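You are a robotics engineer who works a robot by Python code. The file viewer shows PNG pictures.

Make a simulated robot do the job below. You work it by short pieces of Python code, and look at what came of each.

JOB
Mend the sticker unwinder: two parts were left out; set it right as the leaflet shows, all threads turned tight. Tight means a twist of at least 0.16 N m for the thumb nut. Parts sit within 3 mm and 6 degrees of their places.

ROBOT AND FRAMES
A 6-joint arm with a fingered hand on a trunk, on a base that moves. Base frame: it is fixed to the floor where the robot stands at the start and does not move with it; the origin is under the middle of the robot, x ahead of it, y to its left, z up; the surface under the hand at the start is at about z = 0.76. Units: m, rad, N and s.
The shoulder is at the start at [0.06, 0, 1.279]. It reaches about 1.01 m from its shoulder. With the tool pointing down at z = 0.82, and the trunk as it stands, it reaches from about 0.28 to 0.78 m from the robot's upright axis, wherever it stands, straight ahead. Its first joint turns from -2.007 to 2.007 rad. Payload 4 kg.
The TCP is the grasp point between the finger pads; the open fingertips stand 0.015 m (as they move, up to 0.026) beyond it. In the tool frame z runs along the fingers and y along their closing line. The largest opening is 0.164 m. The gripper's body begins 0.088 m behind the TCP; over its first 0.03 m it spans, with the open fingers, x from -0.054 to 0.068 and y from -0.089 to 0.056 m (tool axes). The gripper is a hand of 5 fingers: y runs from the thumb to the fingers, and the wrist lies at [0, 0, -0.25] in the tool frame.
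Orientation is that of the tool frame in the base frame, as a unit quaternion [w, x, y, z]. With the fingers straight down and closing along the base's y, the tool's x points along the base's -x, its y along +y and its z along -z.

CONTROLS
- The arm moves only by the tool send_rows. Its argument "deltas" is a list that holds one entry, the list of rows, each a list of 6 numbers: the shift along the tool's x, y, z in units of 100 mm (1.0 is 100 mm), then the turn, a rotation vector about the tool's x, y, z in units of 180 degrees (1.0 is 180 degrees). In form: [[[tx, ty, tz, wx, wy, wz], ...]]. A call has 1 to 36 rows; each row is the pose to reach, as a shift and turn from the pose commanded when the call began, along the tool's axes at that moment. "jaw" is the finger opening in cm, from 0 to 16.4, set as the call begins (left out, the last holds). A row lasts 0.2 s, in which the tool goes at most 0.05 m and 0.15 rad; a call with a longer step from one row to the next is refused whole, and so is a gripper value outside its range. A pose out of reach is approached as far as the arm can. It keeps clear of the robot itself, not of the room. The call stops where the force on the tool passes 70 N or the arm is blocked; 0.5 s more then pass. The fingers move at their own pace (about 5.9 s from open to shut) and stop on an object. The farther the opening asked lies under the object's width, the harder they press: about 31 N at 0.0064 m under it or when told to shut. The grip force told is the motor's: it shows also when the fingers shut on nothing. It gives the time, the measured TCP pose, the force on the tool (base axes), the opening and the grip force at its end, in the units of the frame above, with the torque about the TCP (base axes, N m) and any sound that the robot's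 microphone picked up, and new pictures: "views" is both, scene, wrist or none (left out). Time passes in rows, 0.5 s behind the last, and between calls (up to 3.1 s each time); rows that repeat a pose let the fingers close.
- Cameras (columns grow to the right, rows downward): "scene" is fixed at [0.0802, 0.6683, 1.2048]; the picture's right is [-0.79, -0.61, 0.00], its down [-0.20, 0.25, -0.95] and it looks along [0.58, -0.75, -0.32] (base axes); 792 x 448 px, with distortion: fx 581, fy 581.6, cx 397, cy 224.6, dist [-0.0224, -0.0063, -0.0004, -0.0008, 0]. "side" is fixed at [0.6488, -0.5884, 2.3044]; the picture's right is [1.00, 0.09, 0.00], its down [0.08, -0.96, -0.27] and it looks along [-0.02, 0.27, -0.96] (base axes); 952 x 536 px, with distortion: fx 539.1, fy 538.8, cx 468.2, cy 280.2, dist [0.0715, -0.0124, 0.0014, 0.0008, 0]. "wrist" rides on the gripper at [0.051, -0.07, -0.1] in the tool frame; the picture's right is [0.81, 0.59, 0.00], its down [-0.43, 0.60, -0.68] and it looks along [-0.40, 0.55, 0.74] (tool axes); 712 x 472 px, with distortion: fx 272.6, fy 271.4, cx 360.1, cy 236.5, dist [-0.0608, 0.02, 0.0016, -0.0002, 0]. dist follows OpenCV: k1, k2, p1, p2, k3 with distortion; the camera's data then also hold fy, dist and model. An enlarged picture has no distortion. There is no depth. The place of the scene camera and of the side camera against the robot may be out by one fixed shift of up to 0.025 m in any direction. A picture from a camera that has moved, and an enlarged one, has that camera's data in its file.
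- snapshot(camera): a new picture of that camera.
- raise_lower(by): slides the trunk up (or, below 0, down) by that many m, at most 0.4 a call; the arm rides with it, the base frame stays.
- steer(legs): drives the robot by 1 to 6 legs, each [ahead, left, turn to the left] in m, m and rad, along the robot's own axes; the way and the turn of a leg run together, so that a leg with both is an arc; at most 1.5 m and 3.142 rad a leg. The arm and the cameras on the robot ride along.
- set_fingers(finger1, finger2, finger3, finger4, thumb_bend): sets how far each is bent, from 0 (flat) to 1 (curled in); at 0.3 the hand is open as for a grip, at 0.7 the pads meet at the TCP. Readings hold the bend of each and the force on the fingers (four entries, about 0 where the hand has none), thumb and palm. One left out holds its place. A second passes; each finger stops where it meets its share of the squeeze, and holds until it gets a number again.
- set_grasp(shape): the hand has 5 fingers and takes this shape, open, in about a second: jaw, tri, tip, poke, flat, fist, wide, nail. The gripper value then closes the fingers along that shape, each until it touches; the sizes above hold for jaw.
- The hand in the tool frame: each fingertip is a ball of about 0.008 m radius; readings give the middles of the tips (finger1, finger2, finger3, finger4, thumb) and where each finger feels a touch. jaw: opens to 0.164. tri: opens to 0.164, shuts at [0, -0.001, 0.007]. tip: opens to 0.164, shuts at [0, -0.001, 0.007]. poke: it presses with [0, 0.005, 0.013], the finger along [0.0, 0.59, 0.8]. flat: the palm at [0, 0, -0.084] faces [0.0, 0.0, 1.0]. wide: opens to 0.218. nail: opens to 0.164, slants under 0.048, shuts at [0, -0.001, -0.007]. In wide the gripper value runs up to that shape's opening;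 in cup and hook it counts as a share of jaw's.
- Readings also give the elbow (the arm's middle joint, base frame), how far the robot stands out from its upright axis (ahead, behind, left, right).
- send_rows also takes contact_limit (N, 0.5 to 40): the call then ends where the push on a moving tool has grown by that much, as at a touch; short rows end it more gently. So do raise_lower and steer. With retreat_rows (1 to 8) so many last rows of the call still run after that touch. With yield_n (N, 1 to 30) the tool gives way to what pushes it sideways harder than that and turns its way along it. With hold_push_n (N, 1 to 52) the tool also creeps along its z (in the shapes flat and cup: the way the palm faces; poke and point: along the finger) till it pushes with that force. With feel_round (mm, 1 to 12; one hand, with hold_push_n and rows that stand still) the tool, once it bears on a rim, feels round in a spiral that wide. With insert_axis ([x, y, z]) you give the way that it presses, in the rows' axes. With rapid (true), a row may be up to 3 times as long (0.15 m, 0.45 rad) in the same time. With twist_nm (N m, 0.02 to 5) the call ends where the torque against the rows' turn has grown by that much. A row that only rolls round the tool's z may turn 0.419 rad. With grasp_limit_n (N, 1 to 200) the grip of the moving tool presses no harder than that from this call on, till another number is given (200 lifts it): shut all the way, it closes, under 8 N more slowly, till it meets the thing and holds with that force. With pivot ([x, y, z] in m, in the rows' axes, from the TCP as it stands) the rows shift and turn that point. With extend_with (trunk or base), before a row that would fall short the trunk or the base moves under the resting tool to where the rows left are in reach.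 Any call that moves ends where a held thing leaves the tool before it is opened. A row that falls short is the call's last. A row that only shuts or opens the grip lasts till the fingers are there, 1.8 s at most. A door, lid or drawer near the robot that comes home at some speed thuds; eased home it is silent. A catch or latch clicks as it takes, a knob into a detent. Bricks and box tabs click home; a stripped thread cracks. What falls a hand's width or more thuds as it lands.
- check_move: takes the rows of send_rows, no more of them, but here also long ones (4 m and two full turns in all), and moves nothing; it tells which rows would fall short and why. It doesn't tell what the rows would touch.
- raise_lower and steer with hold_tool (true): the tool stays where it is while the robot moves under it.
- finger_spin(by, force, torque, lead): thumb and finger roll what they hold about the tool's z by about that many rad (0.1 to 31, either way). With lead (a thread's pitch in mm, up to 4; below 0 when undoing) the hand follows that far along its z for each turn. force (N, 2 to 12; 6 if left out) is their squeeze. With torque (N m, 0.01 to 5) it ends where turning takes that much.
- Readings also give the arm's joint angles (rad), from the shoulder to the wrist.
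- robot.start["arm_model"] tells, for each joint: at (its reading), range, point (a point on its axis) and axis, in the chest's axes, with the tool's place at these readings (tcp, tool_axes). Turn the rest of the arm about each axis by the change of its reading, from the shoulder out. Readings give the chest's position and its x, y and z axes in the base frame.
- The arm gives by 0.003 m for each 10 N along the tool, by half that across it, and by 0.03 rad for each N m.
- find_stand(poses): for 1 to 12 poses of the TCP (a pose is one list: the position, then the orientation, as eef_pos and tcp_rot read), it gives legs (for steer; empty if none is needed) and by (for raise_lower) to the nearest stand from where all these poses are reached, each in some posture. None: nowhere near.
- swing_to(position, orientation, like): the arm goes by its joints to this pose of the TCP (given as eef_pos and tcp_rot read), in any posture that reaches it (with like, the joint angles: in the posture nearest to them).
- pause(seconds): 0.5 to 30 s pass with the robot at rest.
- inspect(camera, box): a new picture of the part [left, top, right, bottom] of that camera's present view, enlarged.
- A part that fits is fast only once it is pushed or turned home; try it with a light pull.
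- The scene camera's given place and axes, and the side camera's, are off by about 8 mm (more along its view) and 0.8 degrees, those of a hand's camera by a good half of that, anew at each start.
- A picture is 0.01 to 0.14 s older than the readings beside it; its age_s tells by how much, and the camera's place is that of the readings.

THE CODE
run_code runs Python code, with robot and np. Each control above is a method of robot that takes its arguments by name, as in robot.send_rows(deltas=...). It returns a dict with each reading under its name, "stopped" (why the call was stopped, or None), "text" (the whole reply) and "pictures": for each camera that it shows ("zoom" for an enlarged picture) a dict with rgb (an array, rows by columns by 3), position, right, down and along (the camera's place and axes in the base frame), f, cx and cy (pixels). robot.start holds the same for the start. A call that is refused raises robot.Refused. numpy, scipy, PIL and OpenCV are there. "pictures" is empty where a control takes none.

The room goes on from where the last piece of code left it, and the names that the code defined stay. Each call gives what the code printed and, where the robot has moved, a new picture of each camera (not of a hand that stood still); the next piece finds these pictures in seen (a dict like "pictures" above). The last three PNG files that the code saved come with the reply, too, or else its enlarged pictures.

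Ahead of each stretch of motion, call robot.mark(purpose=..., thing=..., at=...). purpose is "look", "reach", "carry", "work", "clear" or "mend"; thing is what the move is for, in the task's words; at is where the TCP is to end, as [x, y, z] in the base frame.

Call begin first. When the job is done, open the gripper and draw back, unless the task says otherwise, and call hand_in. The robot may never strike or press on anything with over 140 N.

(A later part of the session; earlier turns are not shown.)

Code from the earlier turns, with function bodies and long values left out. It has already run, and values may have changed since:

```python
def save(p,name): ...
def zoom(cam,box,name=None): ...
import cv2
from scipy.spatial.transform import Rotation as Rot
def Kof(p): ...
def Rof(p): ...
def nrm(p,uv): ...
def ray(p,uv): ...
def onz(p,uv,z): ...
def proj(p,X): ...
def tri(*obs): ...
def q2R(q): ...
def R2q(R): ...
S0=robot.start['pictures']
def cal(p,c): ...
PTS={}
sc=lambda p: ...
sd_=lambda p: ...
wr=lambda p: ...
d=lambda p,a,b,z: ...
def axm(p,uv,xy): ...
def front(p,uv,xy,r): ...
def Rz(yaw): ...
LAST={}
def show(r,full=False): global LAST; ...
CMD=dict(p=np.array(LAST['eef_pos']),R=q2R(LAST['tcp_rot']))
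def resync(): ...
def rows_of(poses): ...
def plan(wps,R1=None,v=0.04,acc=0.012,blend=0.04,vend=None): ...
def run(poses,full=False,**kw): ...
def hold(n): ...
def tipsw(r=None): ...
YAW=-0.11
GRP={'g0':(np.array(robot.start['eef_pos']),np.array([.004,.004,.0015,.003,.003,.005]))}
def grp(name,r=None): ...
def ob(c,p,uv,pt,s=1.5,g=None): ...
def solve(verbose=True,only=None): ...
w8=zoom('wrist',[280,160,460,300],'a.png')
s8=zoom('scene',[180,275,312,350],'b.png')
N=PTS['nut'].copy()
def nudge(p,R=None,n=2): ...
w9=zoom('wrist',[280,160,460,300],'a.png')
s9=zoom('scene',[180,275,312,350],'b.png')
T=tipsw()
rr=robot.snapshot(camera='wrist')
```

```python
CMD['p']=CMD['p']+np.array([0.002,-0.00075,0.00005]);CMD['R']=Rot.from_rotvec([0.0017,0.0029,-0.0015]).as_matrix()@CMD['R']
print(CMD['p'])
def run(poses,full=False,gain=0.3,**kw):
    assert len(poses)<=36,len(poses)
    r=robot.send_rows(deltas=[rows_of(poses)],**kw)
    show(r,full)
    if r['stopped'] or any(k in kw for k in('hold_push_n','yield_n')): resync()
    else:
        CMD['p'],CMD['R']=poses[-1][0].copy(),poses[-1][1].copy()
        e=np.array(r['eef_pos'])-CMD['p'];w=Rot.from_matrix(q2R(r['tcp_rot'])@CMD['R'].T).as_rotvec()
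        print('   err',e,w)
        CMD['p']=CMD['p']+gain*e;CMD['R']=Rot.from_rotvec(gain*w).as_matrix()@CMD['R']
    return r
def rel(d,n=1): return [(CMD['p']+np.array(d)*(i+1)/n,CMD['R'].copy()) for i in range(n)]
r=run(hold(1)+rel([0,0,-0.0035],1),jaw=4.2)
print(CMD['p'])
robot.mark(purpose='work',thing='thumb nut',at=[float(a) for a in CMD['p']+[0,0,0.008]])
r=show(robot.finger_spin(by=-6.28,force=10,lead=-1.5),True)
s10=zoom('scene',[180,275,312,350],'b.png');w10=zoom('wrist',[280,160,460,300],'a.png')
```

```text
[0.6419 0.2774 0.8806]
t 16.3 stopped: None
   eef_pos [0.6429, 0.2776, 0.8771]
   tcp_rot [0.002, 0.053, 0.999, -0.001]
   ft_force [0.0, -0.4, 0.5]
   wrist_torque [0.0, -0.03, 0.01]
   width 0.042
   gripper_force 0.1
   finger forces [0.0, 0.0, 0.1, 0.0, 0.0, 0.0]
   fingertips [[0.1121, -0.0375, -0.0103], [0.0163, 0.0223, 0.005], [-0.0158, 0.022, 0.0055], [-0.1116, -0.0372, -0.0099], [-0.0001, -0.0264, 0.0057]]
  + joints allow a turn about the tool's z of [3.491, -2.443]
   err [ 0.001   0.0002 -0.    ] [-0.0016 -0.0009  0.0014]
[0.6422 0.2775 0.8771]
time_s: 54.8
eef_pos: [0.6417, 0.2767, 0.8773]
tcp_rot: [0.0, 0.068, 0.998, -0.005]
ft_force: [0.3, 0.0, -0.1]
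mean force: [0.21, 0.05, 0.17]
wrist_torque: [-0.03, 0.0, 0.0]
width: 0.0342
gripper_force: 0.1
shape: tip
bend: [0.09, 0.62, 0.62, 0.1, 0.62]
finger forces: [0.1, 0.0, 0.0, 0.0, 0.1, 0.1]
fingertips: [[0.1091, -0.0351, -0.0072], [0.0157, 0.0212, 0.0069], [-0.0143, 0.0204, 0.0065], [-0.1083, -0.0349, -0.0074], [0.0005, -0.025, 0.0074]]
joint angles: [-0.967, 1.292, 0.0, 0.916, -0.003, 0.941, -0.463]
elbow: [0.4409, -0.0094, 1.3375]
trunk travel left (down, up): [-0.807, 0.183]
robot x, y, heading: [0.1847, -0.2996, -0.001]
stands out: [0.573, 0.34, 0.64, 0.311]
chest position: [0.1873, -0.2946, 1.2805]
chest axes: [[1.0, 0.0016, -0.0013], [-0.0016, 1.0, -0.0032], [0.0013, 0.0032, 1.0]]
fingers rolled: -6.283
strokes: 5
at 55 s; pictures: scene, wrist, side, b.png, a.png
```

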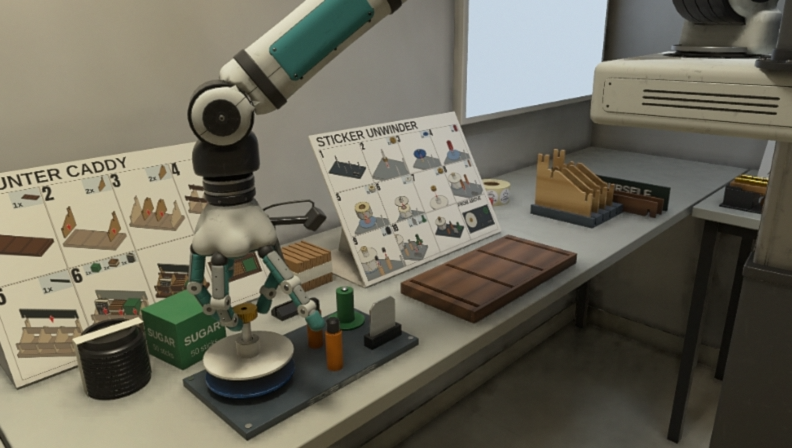

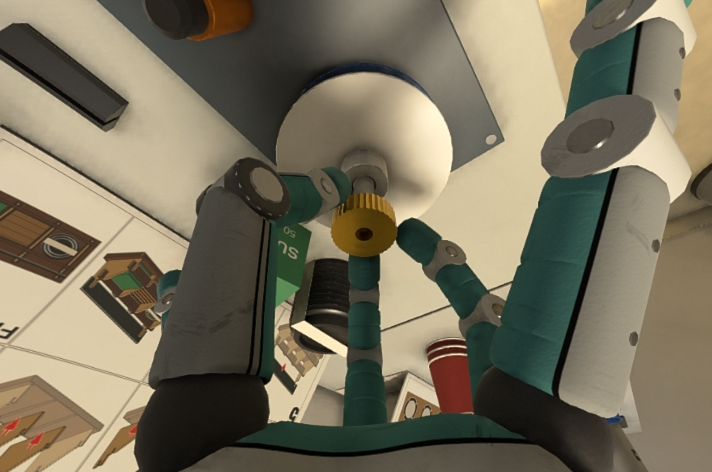

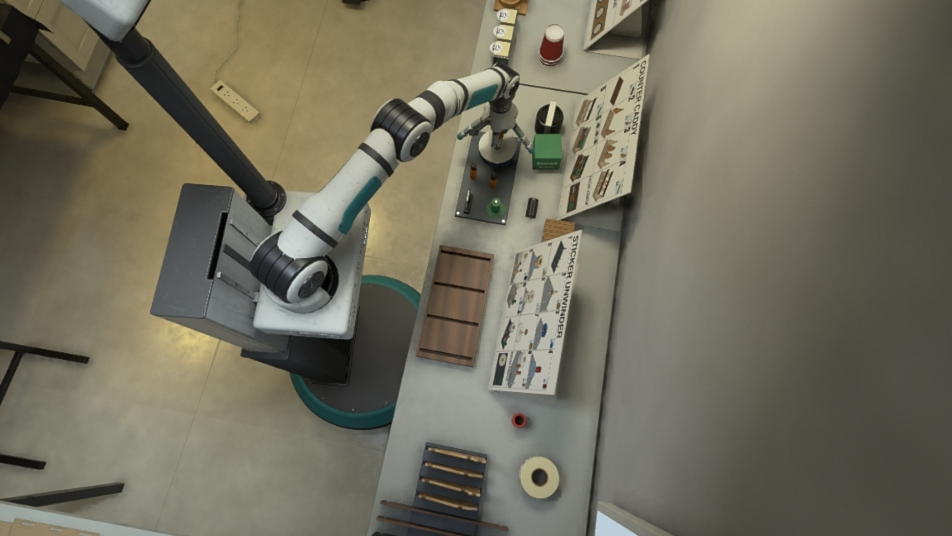

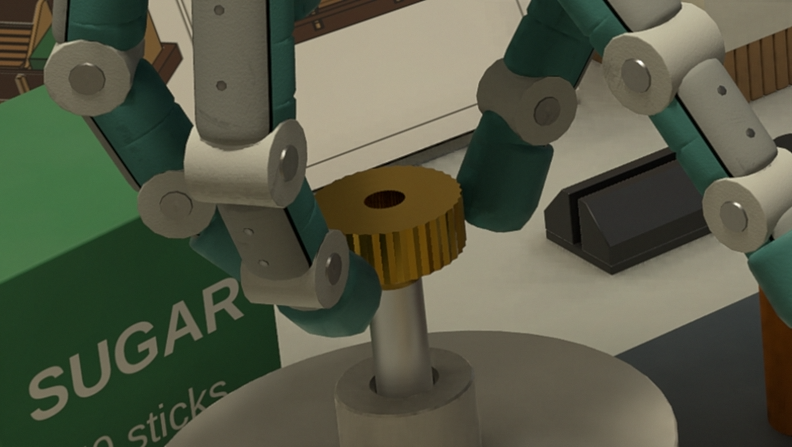

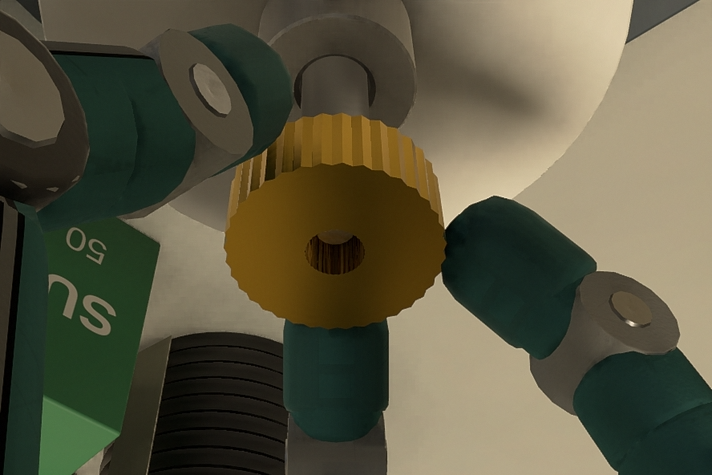

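```python
def nut_shift(a,b,box=(340,160,455,225)):
    A=cv2.cvtColor(np.asarray(a['rgb']).astype(np.uint8),cv2.COLOR_RGB2GRAY)[box[1]+25:box[3]-3,box[0]+12:box[2]-35]
    B=cv2.cvtColor(np.asarray(b['rgb']).astype(np.uint8),cv2.COLOR_RGB2GRAY)[60:260,320:460]
    A=cv2.resize(A,None,fx=4,fy=4,interpolation=cv2.INTER_CUBIC);B=cv2.resize(B,None,fx=4,fy=4,interpolation=cv2.INTER_CUBIC)
    m=cv2.matchTemplate(B,A,cv2.TM_CCOEFF_NORMED);_,v,_,l=cv2.minMaxLoc(m)
    return (l[0]/4+320-box[0]-12,l[1]/4+60-box[1]-25,round(v,2))
ppm=(proj(sc(s8),N)-proj(sc(s8),N+[0,0,0.001]))[0]
print(nut_shift(s8,s10),ppm)
r=show(robot.finger_spin(by=-31,force=7,lead=-1.25),True)
s11=zoom('scene',[180,275,312,350],'b.png');w11=zoom('wrist',[280,160,460,300],'a.png')
print(nut_shift(s8,s11))
```

```text
(-0.5, -5.0, 0.99) [0.456  4.2114]
time_s: 124.4
eef_pos: [0.6416, 0.2772, 0.8801]
tcp_rot: [0.003, 0.832, -0.555, 0.01]
ft_force: [0.3, 0.1, -0.1]
mean force: [0.8, -0.05, -0.11]
wrist_torque: [-0.01, 0.03, 0.04]
width: 0.0368
gripper_force: 0.1
shape: tip
bend: [0.09, 0.61, 0.61, 0.09, 0.61]
finger forces: [0.0, 0.0, 0.0, 0.1, 0.0, 0.0]
fingertips: [[0.1097, -0.0352, -0.0075], [0.0151, 0.0212, 0.0057], [-0.0157, 0.0223, 0.0068], [-0.11, -0.0353, -0.0086], [0.0003, -0.0273, 0.0074]]
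joint angles: [-0.972, 1.279, 0.0, 0.93, -0.023, 0.935, -2.546]
elbow: [0.4414, -0.0088, 1.3436]
trunk travel left (down, up): [-0.807, 0.183]
robot x, y, heading: [0.1846, -0.2995, -0.001]
stands out: [0.57, 0.34, 0.702, 0.311]
chest position: [0.1873, -0.2946, 1.2805]
chest axes: [[1.0, 0.0016, -0.0013], [-0.0016, 1.0, -0.0032], [0.0013, 0.0032, 1.0]]
fingers rolled: -17.802
strokes: 7
(-2.0, -19.5, 0.96)
at 124 s; pictures: scene, wrist, side, b.png, a.png
```

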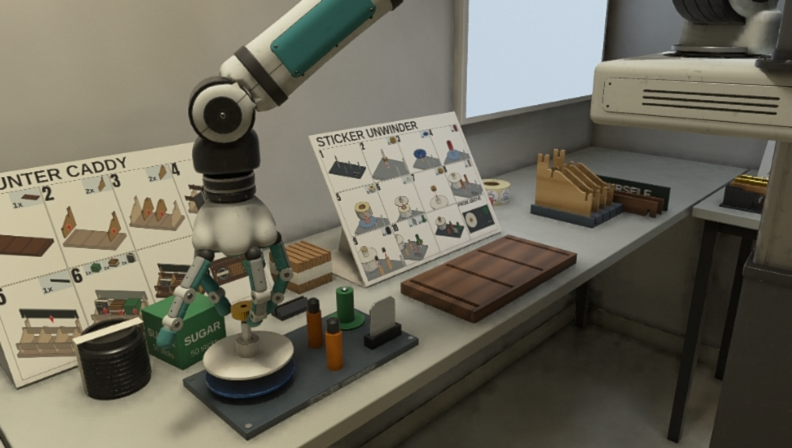

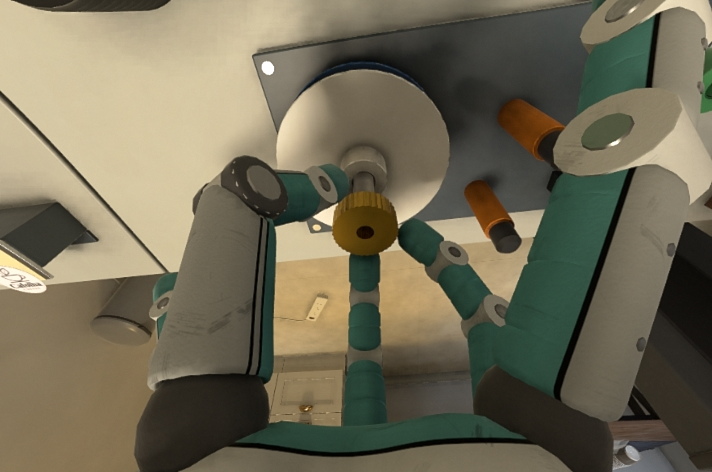

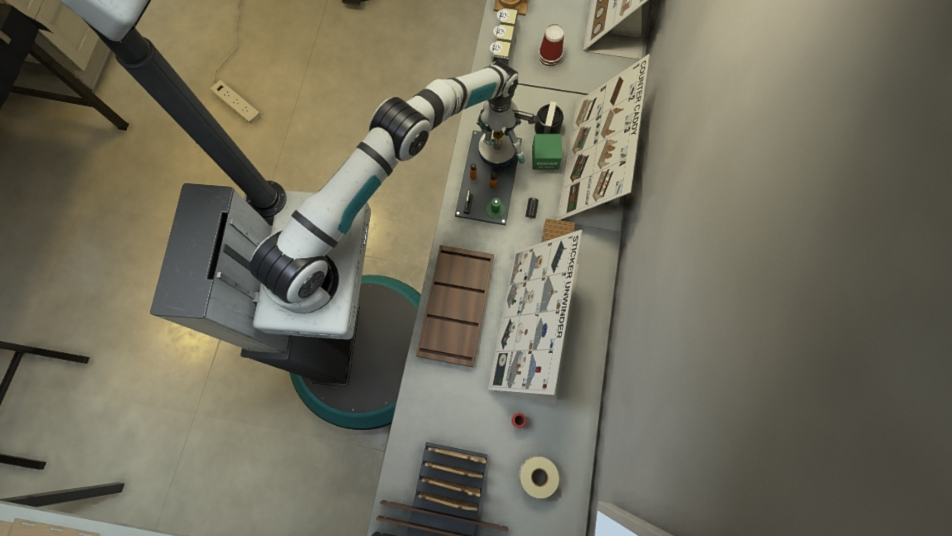

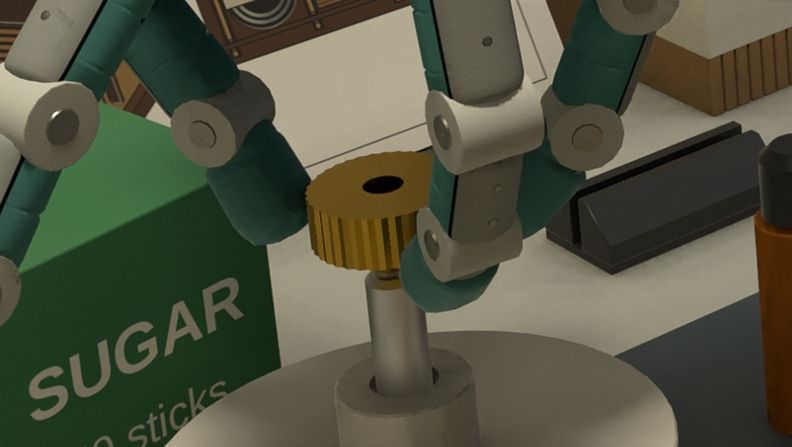

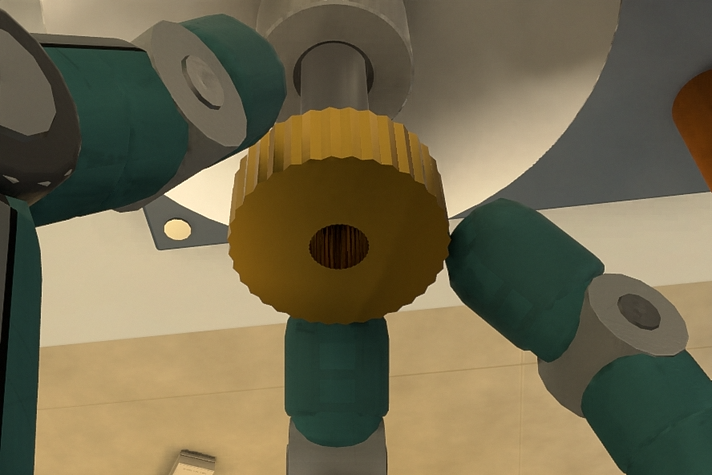

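```python
grp('g3');W3=seen['wrist']
ob('wrist',W3,(267.5,67.5),'B',0.6,'g3');ob('wrist',w11,(177,229),'A',1.5,'g3')
r=show(robot.finger_spin(by=-31,force=7,lead=-1.5),True)
s12=zoom('scene',[180,275,312,350],'b.png');w12=zoom('wrist',[280,160,460,300],'a.png')
print(nut_shift(s8,s12))
```

```text
time_s: 140.0
eef_pos: [0.6428, 0.2771, 0.8863]
tcp_rot: [0.003, 0.83, -0.558, 0.009]
ft_force: [0.4, 0.4, -0.2]
wrist_torque: [-0.03, 0.01, 0.01]
width: 0.0295
gripper_force: 6.7
shape: tip
bend: [0.27, 0.64, 0.64, 0.27, 0.62]
finger forces: [0.0, 3.0, 3.9, 0.0, 5.8, 0.0]
fingertips: [[0.0897, -0.0295, 0.0045], [0.0134, 0.0172, 0.0061], [-0.012, 0.0164, 0.0059], [-0.0896, -0.0292, 0.0042], [0.0008, -0.0223, 0.006]]
touch: [-, [0.0105, 0.0119, 0.0058], [-0.0086, 0.0125, 0.0062], -, [-0.0006, -0.0171, 0.0051]]
joint angles: [-0.97, 1.267, 0.0, 0.939, -0.019, 0.937, -2.545]
elbow: [0.4426, -0.0107, 1.348]
trunk travel left (down, up): [-0.807, 0.183]
robot x, y, heading: [0.1847, -0.2996, -0.001]
stands out: [0.57, 0.34, 0.679, 0.311]
chest position: [0.1873, -0.2945, 1.2805]
chest axes: [[1.0, 0.0015, -0.0013], [-0.0015, 1.0, -0.0033], [0.0013, 0.0033, 1.0]]
fingers rolled: -3.142
strokes: 2
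stopped: it has come off its thread and is still held
(-6.5, -41.75, 0.96)
at 140 s; pictures: scene, wrist, side, b.png, a.png
```

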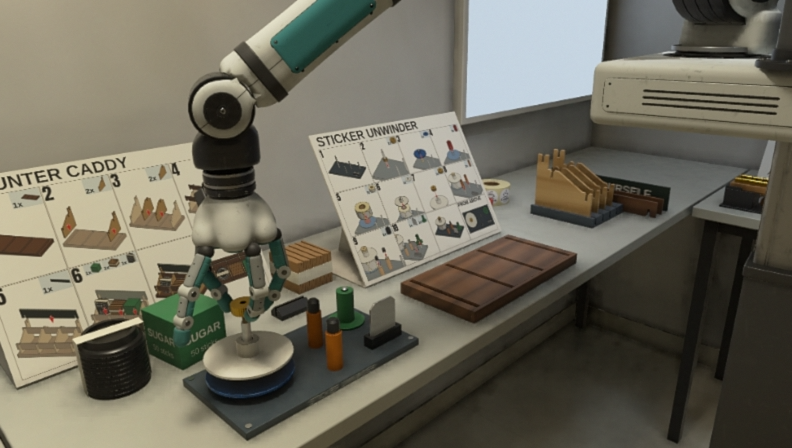

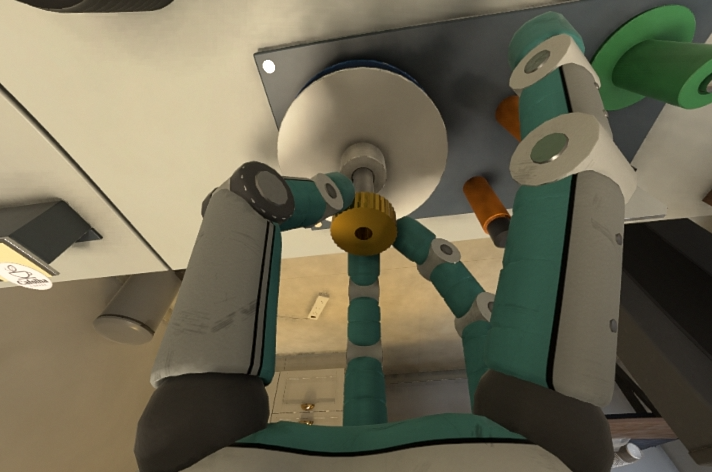

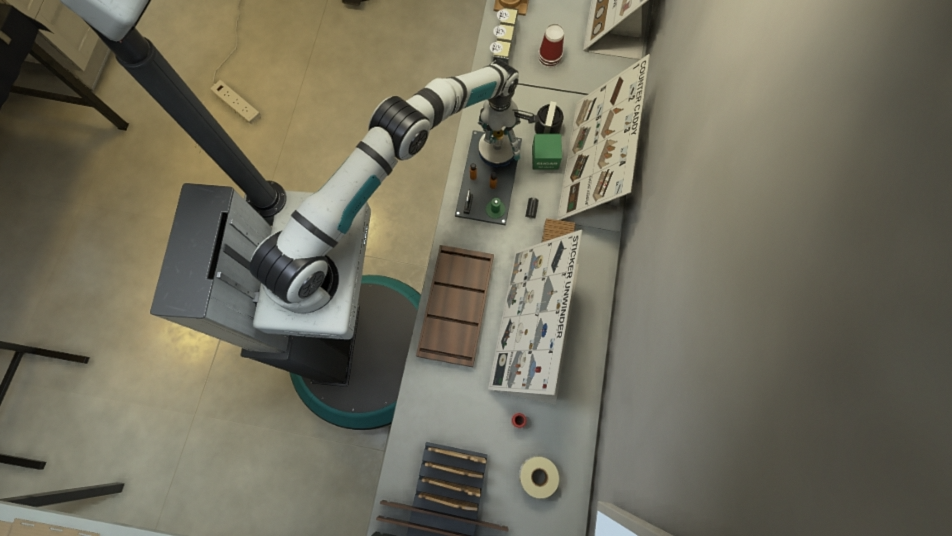

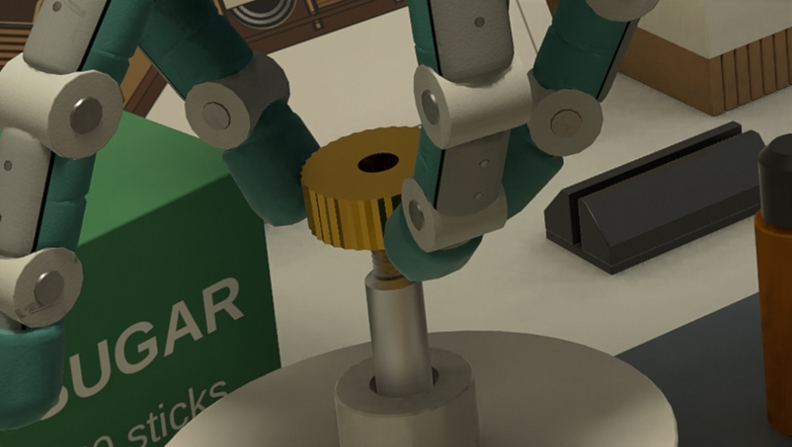

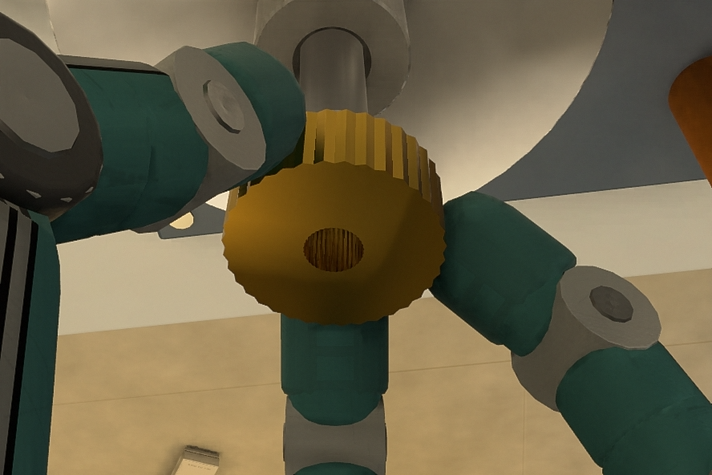

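```python
resync()
NUTSPOT=np.array([0.570,-0.122])
p0=CMD['p']
robot.mark(purpose='carry',thing='thumb nut',at=[0.570,-0.122,0.80])
up=plan([p0+[0,0,0.02]],v=0.012,acc=0.008)
keep=dict(CMD);CMD['p']=up[-1][0]
ps=up+plan([[p0[0],p0[1],0.93],[0.57,-0.122,0.90],[0.57,-0.122,0.812]],Rz(YAW),v=0.035,acc=0.012,blend=[0.023,0.06])
CMD.update(keep)
print(len(ps),robot.check_move(deltas=[rows_of(ps)])['text'])
r=run(ps)
s13=zoom('scene',[400,215,532,300],'b.png');w13=zoom('wrist',[280,160,460,300],'a.png')
s14=zoom('scene',[180,295,312,370],'c.png')
```

```text
20 every row is in reach
fingertips at the last pose, as now bent (base frame): [[0.479, -0.142, 0.806], [0.559, -0.105, 0.805], [0.584, -0.108, 0.805], [0.656, -0.161, 0.806], [0.568, -0.145, 0.805]]
t 144.6 stopped: None
   eef_pos [0.5721, -0.1253, 0.8124]
   tcp_rot [-0.001, 0.054, 0.999, 0.001]
   ft_force [0.3, 0.3, -1.3]
   wrist_torque [-0.01, -0.01, 0.04]
   width 0.03
   gripper_force 31.7
   finger forces [0.0, 16.3, 17.3, 0.1, 28.5, 0.0]
   fingertips [[0.0898, -0.029, 0.0044], [0.0114, 0.0175, 0.0057], [-0.012, 0.0164, 0.0059], [-0.0896, -0.0292, 0.0042], [-0.0002, -0.0202, 0.0053]]
  + touch [None, [0.0102, 0.0119, 0.006], [-0.009, 0.0115, 0.0064], None, [0.0, -0.0155, 0.0047]]
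  + joints allow a turn about the tool's z of [4.189, -2.094]
   err [ 0.0021 -0.0033  0.0004] [0.0021 0.0019 0.002 ]
at 145 s; pictures: scene, wrist, side, b.png, a.png, c.png
```

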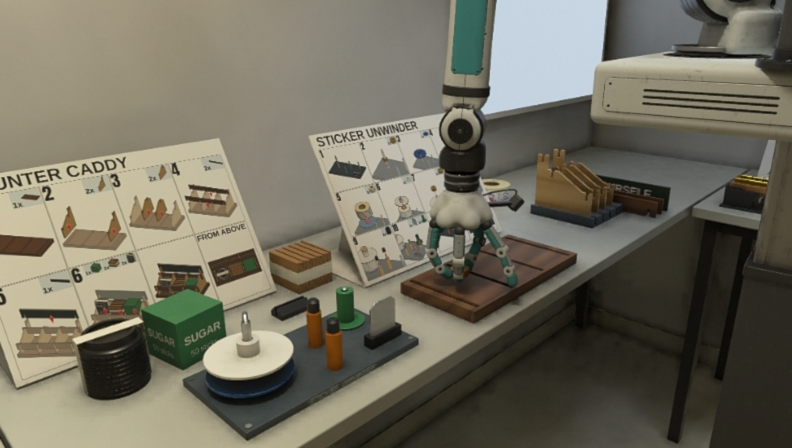

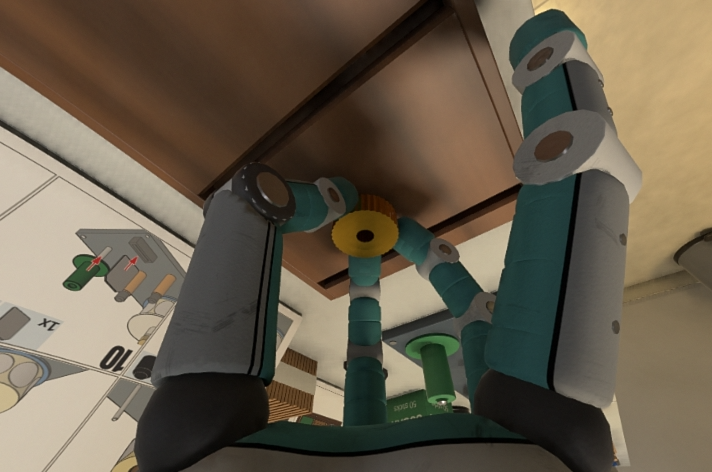

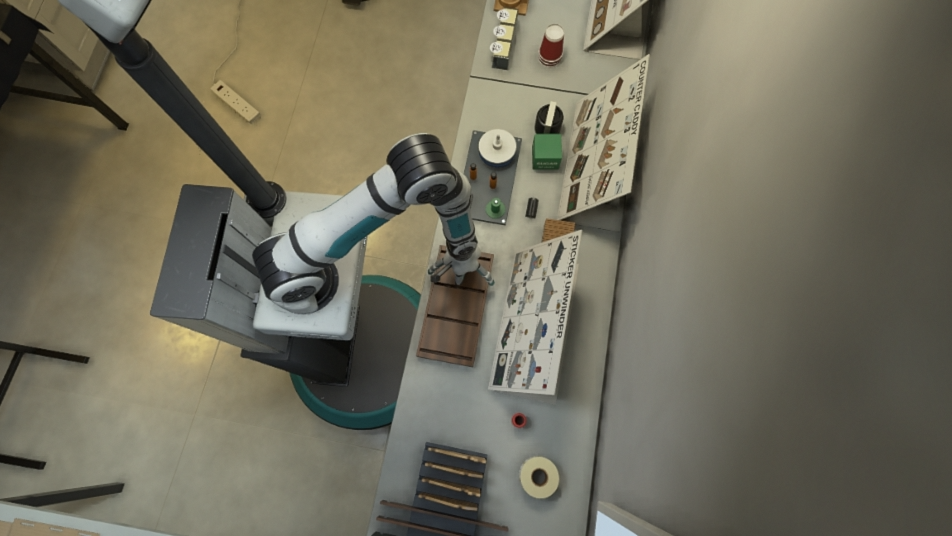

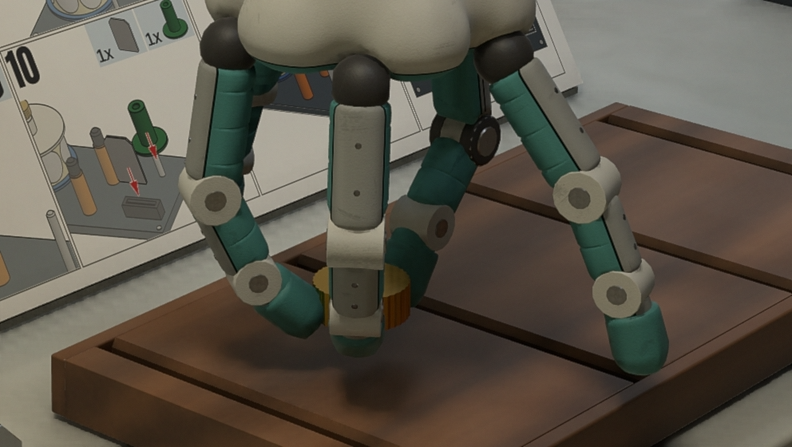

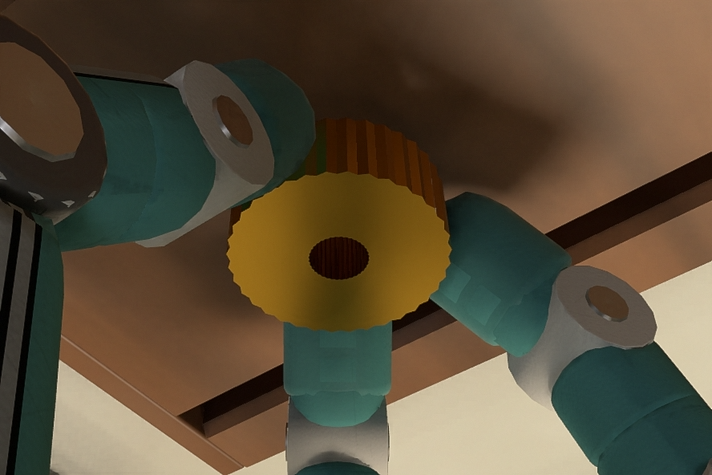

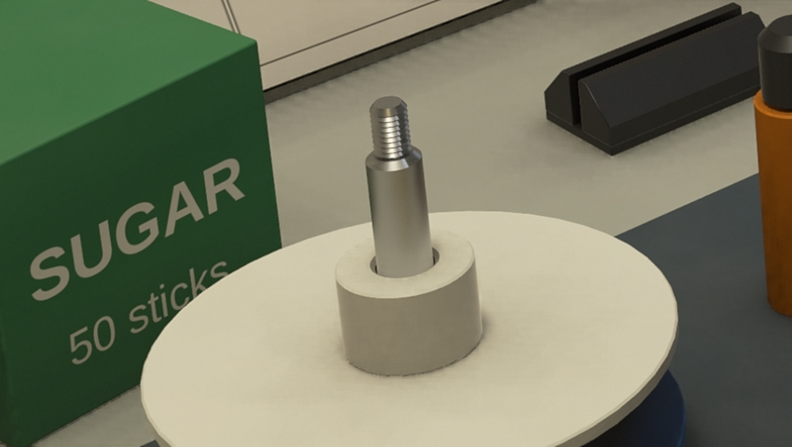

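```python
r=run(rel([0,0,-0.016],8),contact_limit=2.5,grasp_limit_n=6)
s15=zoom('scene',[400,235,532,310],'b.png');w15=zoom('wrist',[280,160,460,300],'a.png')
```

```text
t 146.7 stopped: stopped in row 8: the force on the tool changed by as much as was asked; the commanded pose now lies on the row's line, as far along as the tool got
   eef_pos [0.5702, -0.1222, 0.8012]
   tcp_rot [0.0, 0.054, 0.999, 0.001]
   ft_force [-0.5, 0.1, -0.3]
   wrist_torque [0.03, -0.02, -0.02]
   width 0.0291
   gripper_force 5.8
   finger forces [0.0, 2.5, 4.5, 0.0, 5.1, 0.0]
   fingertips [[0.0891, -0.0283, 0.0051], [0.0133, 0.0168, 0.0054], [-0.0129, 0.016, 0.0062], [-0.0904, -0.0297, 0.0052], [-0.0007, -0.0221, 0.006]]
  + touch [None, [0.009, 0.0115, 0.0052], [-0.0089, 0.0129, 0.0091], None, [-0.0014, -0.0171, 0.0064]]
  + joints allow a turn about the tool's z of [4.189, -2.269]
  + stopped in row 8 the force on the tool changed by as much as was asked; the commanded pose now lies on the row's line, as far along as the tool got
at 147 s; pictures: scene, wrist, side, b.png, a.png
```

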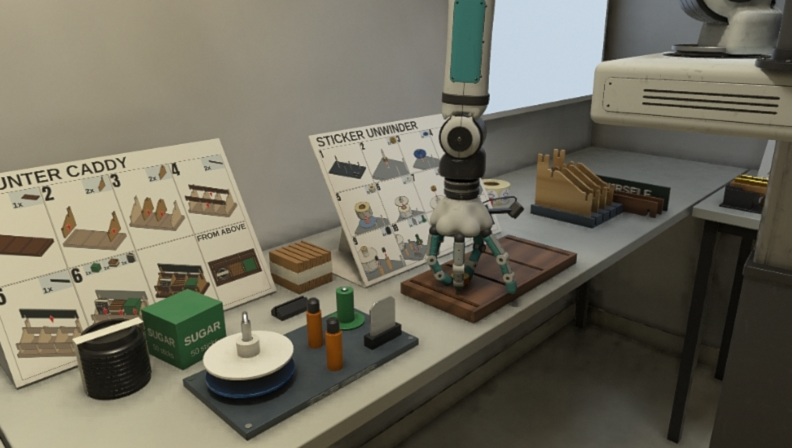

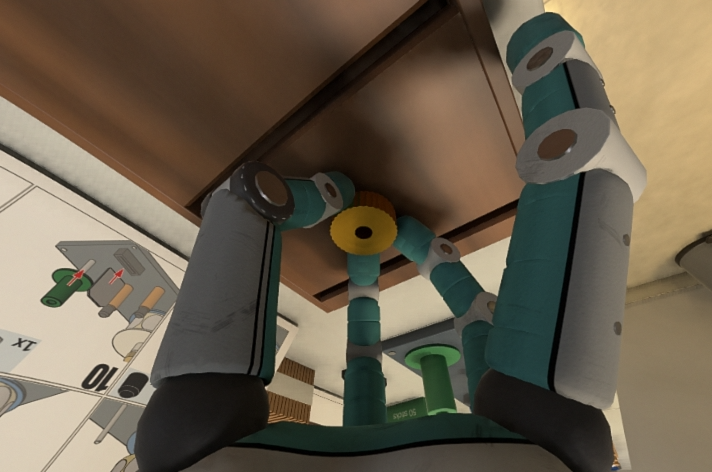

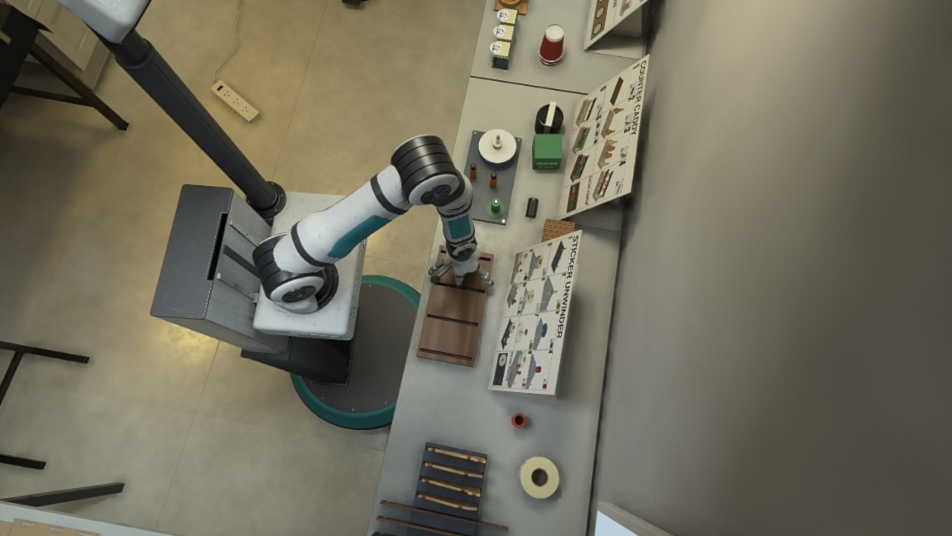

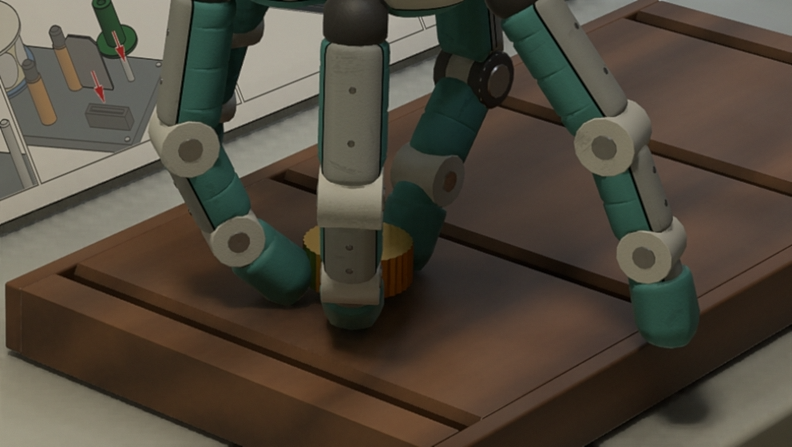

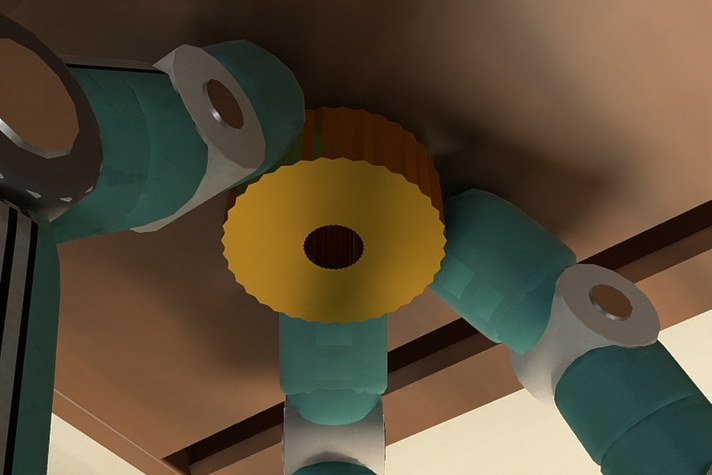

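```python
NUTZ=0.801
CMD['p'][:2]=[0.5707,-0.1230];CMD['R']=Rot.from_rotvec([0.0015,0.0005,0.0015]).as_matrix()@Rz(YAW)
YS=-0.42
robot.mark(purpose='clear',thing='thumb nut',at=[0.571,-0.123,0.83])
r=run(hold(1)+rel([0,0,0.001],2)+[(CMD['p']+[0,0,z],CMD['R']) for z in (0.004,0.012,0.028)],jaw=4.8,views='wrist')
W16=r['pictures']['wrist'];w16=zoom('wrist',[280,120,460,260],'a.png');R16=r
robot.mark(purpose='reach',thing='white top disc',at=[0.642,0.277,0.834])
p0=CMD['p']
ps=plan([[p0[0],p0[1],0.92],[N[0],N[1],0.935],[N[0],N[1],0.89]],Rz(YS),blend=[0.05,0.035])
print(len(ps));r=run(ps)
w17=zoom('wrist',[270,100,460,260],'b.png');s17=zoom('scene',[400,235,532,310],'c.png')
print(proj(wr(w17),[[N[0],N[1],0.872],[N[0],N[1],0.8335]]))
```

```text
t 149.6 stopped: None
   eef_pos [0.5697, -0.1224, 0.8277]
   tcp_rot [-0.001, 0.054, 0.999, 0.001]
   ft_force [0.3, 0.6, 0.1]
   wrist_torque [-0.01, -0.01, -0.01]
   width 0.0482
   gripper_force 0.0
   finger forces [0.0, 0.1, 0.0, 0.0, 0.0, 0.0]
   fingertips [[0.1102, -0.035, -0.0081], [0.0185, 0.0266, 0.0069], [-0.0188, 0.0262, 0.0066], [-0.1133, -0.0369, -0.0114], [-0.0003, -0.0319, 0.006]]
  + joints allow a turn about the tool's z of [4.014, -2.094]
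   err [-0.001   0.0006 -0.0015] [0.0006 0.0014 0.0005]
16
t 153.3 stopped: None
   eef_pos [0.641, 0.278, 0.8873]
   tcp_rot [0.0, 0.204, 0.979, -0.001]
   ft_force [0.4, -0.5, -0.8]
   wrist_torque [0.0, 0.03, -0.03]
   width 0.0482
   gripper_force 0.0
   finger forces [0.1, 0.0, 0.0, 0.1, 0.1, 0.0]
   fingertips [[0.1102, -0.035, -0.0081], [0.0185, 0.0266, 0.0069], [-0.0188, 0.0262, 0.0066], [-0.1133, -0.0369, -0.0114], [-0.0003, -0.0319, 0.006]]
  + joints allow a turn about the tool's z of [3.142, -2.793]
   err [-0.0009  0.0008 -0.0027] [-0.002   0.0004  0.0091]
[[343.8609 341.8913]
 [343.8631 232.7231]]
at 153 s; pictures: scene, wrist, side, a.png, b.png, c.png
```

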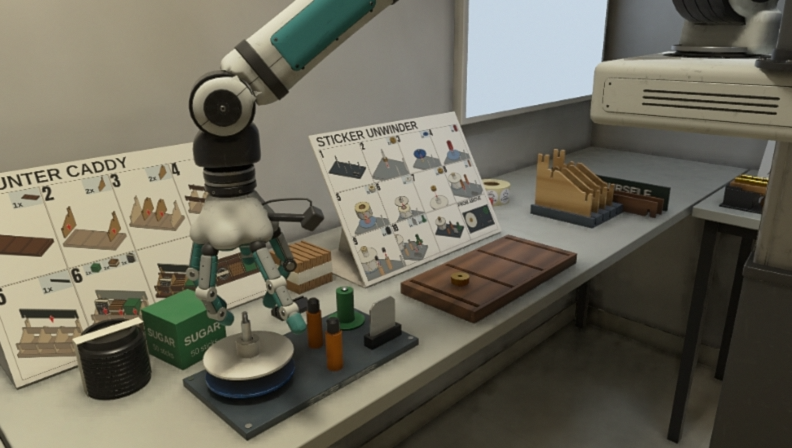

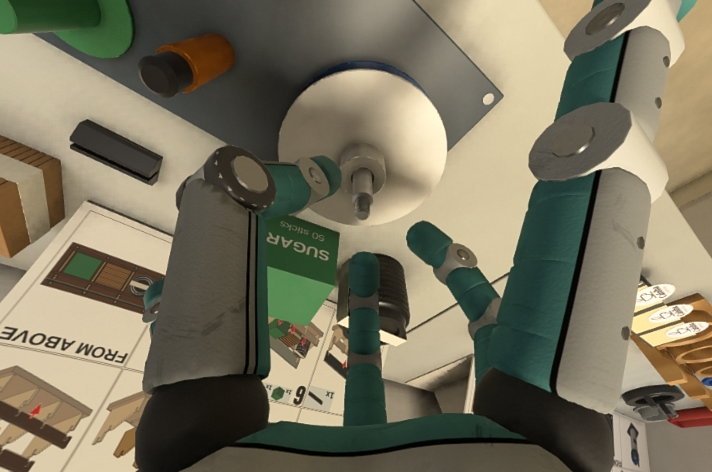

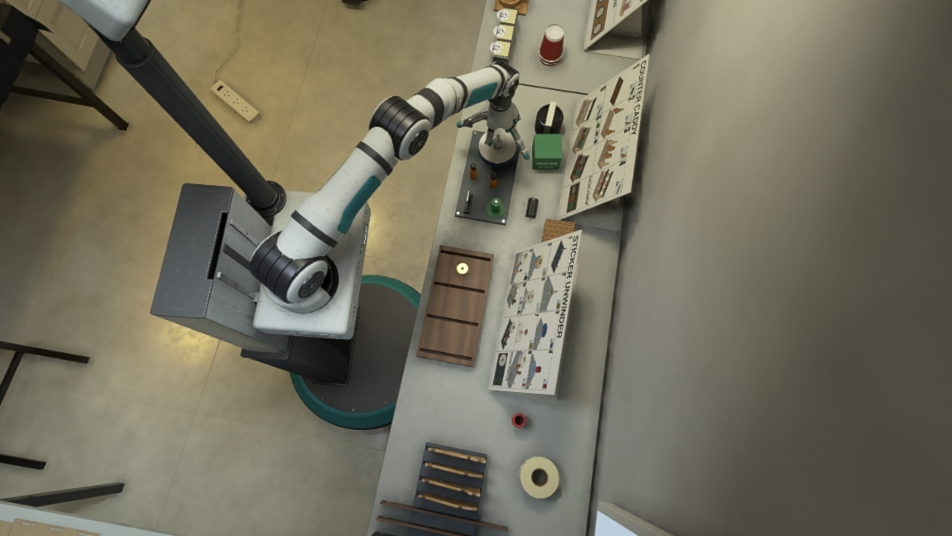

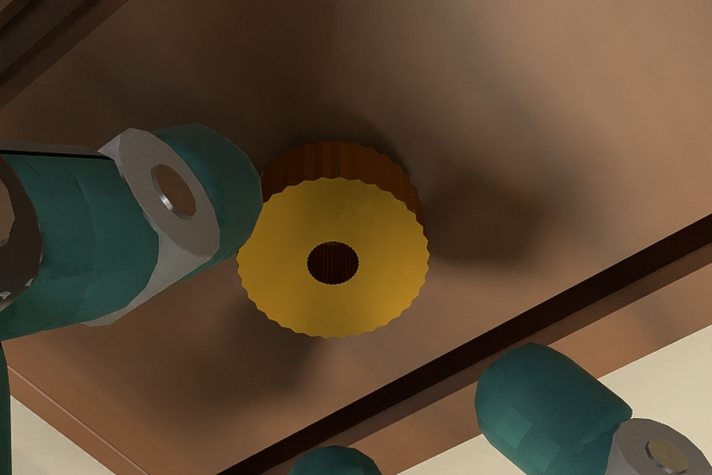

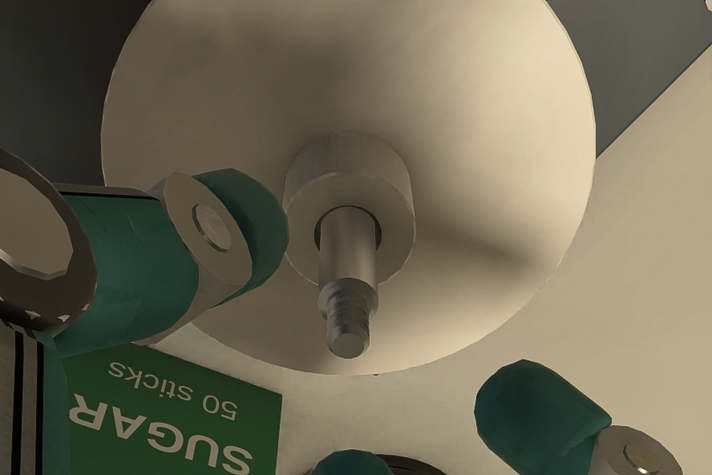

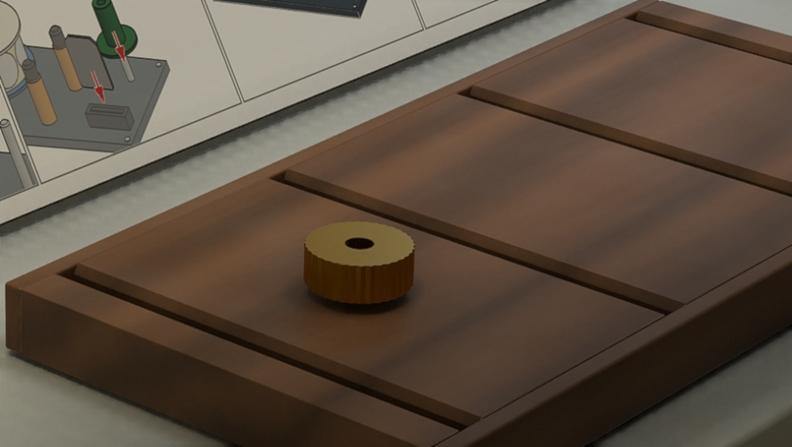

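```python
def grp(name,r=None):
    r=r or LAST; GRP[name]=(np.array(r['eef_pos']),np.array([.001,.001,.001,.003,.003,.003]))
for g in ('g1','g2','g3'): GRP[g]=(GRP[g][0],np.array([.001,.001,.001,.003,.003,.003]))
grp('g4');grp('g5',R16)
ob('wrist',w17,(347,346),'stud',1.2,'g4');ob('scene',s14,(387,102),'stud',1.5);ob('wrist',seen['wrist'],(488,99),'A',0.6,'g4')
ob('wrist',w16,(333,263),'nutB',1.2,'g5');ob('scene',s17,(360,243),'nutB',1.0)
solve(only=['nut','stud','nutB','A','roll','leafTR'])
# camera in the tool frame
def camtool(p,r):
    R=q2R(r['tcp_rot']);return R.T@(p['position']-np.array(r['eef_pos'])),R.T@Rof(p)
l=[camtool(S0['wrist'],robot.start),camtool(W16,R16),camtool(seen['wrist'],LAST)]
for a,b in l: print(a,Rot.from_matrix(b).as_rotvec())
CT=(np.mean([a for a,b in l],0),Rot.from_matrix([b for a,b in l]).mean().as_matrix())
def wt(p):
    q=dict(p);q['position']=CT[0];q['right'],q['down'],q['along']=CT[1].T
    return cal(q,'wrist')
print(CMD['p'])
for z in (0.015,0.017,0.019): print('stud in tool',onz(wt(w17),(347,346),z))
```

```text
scene [ 0.0007 -0.006  -0.0116 -0.002  -0.0106  0.0104] [0.003  0.0023 0.0028 0.0025 0.0035 0.0024]
side [-0.0168 -0.0092  0.011   0.0032 -0.004   0.005 ] [0.0062 0.0058 0.0063 0.0036 0.0038 0.0034]
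wrist [-0.0006 -0.0032  0.0008 -0.002  -0.0041 -0.0017] [0.0007 0.0007 0.0009 0.0031 0.0041 0.0034]
g0 [-0.0007  0.0044 -0.0007  0.0014 -0.0012 -0.0024]
g1 [-0.0001 -0.0005 -0.0002 -0.0014  0.0027 -0.    ]
g2 [ 0.0002 -0.0003  0.     -0.      0.0003 -0.0002]
g3 [-0.0007  0.0013  0.0007  0.0012  0.001  -0.0003]
g4 [ 0.     -0.0005 -0.0006 -0.0003 -0.0005 -0.0001]
g5 [ 0.0008  0.0002  0.0004  0.     -0.0002  0.    ]
A [0.5685 0.3404 0.7727] [0.0008 0.0009 0.0011]
leafTR [ 0.8149 -0.4756  1.0254] [0.0029 0.0028 0.0017]
nut [0.6422 0.2767 0.8763] [0.0007 0.0008 0.0009]
nutB [ 0.5698 -0.1234  0.7994] [0.0013 0.0011 0.0011]
roll [ 0.8147 -0.6669  0.8111] [0.0035 0.0036 0.0021]
stud [0.6418 0.277  0.8724] [0.001  0.0008 0.001 ]
rms 0.6308551309894213 [(31, 'wrist', 'cap2', array([-0. ,  2.7])), (46, 'scene', 'fix', array([ 2.7, -0. ]))]
[ 0.0491 -0.0706 -0.101 ] [-0.718  -0.2358  0.5987]
[ 0.0495 -0.0703 -0.0999] [-0.7212 -0.2322  0.5948]
[ 0.0502 -0.07   -0.1002] [-0.7184 -0.2338  0.5997]
[0.6416 0.2774 0.8892]
stud in tool [-0.0019  0.0004  0.015 ]
stud in tool [-0.0029  0.0017  0.017 ]
stud in tool [-0.0038  0.0029  0.019 ]
at 153 s; pictures: none, as the robot has not moved
```

```python
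SP=np.array([0.642,0.277])
r=run(plan([[SP[0],SP[1],0.834]],Rz(YS),v=0.018,acc=0.006),jaw=4.4)
r=run(hold(6),jaw=2.0,grasp_limit_n=10)
w18=zoom('wrist',[240,90,500,330],'a.png');s18=zoom('scene',[180,300,320,400],'b.png')
print(CMD['p'],tipsw())
```

```text
t 155.0 stopped: None
   eef_pos [0.6428, 0.2781, 0.8326]
   tcp_rot [-0.001, 0.209, 0.978, -0.001]
   ft_force [0.6, 0.3, 0.3]
   wrist_torque [0.01, 0.03, -0.02]
   width 0.0428
   gripper_force 0.2
   finger forces [0.0, 0.1, 0.0, 0.0, 0.1, 0.0]
   fingertips [[0.1088, -0.0351, -0.0078], [0.0175, 0.0243, 0.0069], [-0.0185, 0.0232, 0.006], [-0.1128, -0.0357, -0.0109], [0.0001, -0.0298, 0.0069]]
  + joints allow a turn about the tool's z of [3.142, -2.793]
   err [ 0.0008  0.0011 -0.0014] [-0.0015  0.0024 -0.0011]
t 157.3 stopped: None
   eef_pos [0.6423, 0.2779, 0.832]
   tcp_rot [-0.001, 0.209, 0.978, -0.001]
   ft_force [-0.1, -1.0, -0.4]
   wrist_torque [-0.02, 0.01, 0.0]
   width 0.0263
   gripper_force 9.6
   finger forces [0.1, 4.7, 4.3, 0.0, 8.0, 0.0]
   fingertips [[0.0995, -0.0329, 0.0004], [0.0106, 0.0161, 0.0072], [-0.0123, 0.0169, 0.0052], [-0.0887, -0.0287, 0.0052], [-0.0002, -0.0198, 0.0062]]
  + mean force [-0.08, -0.62, 0.05]
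  + touch [None, [0.0078, 0.011, 0.0059], [-0.0102, 0.0118, 0.0062], None, [-0.0004, -0.0148, 0.006]]
  + joints allow a turn about the tool's z of [3.142, -2.793]
   err [ 0.0001  0.0006 -0.0016] [-0.0011  0.0017 -0.0007]
[0.6423 0.2775 0.8331] [[0.538  0.2885 0.8318]
 [0.6392 0.2969 0.8248]
 [0.6604 0.2883 0.8267]
 [0.7115 0.2154 0.8267]
 [0.6344 0.2597 0.8258]]
at 157 s; pictures: scene, wrist, side, a.png, b.png
```

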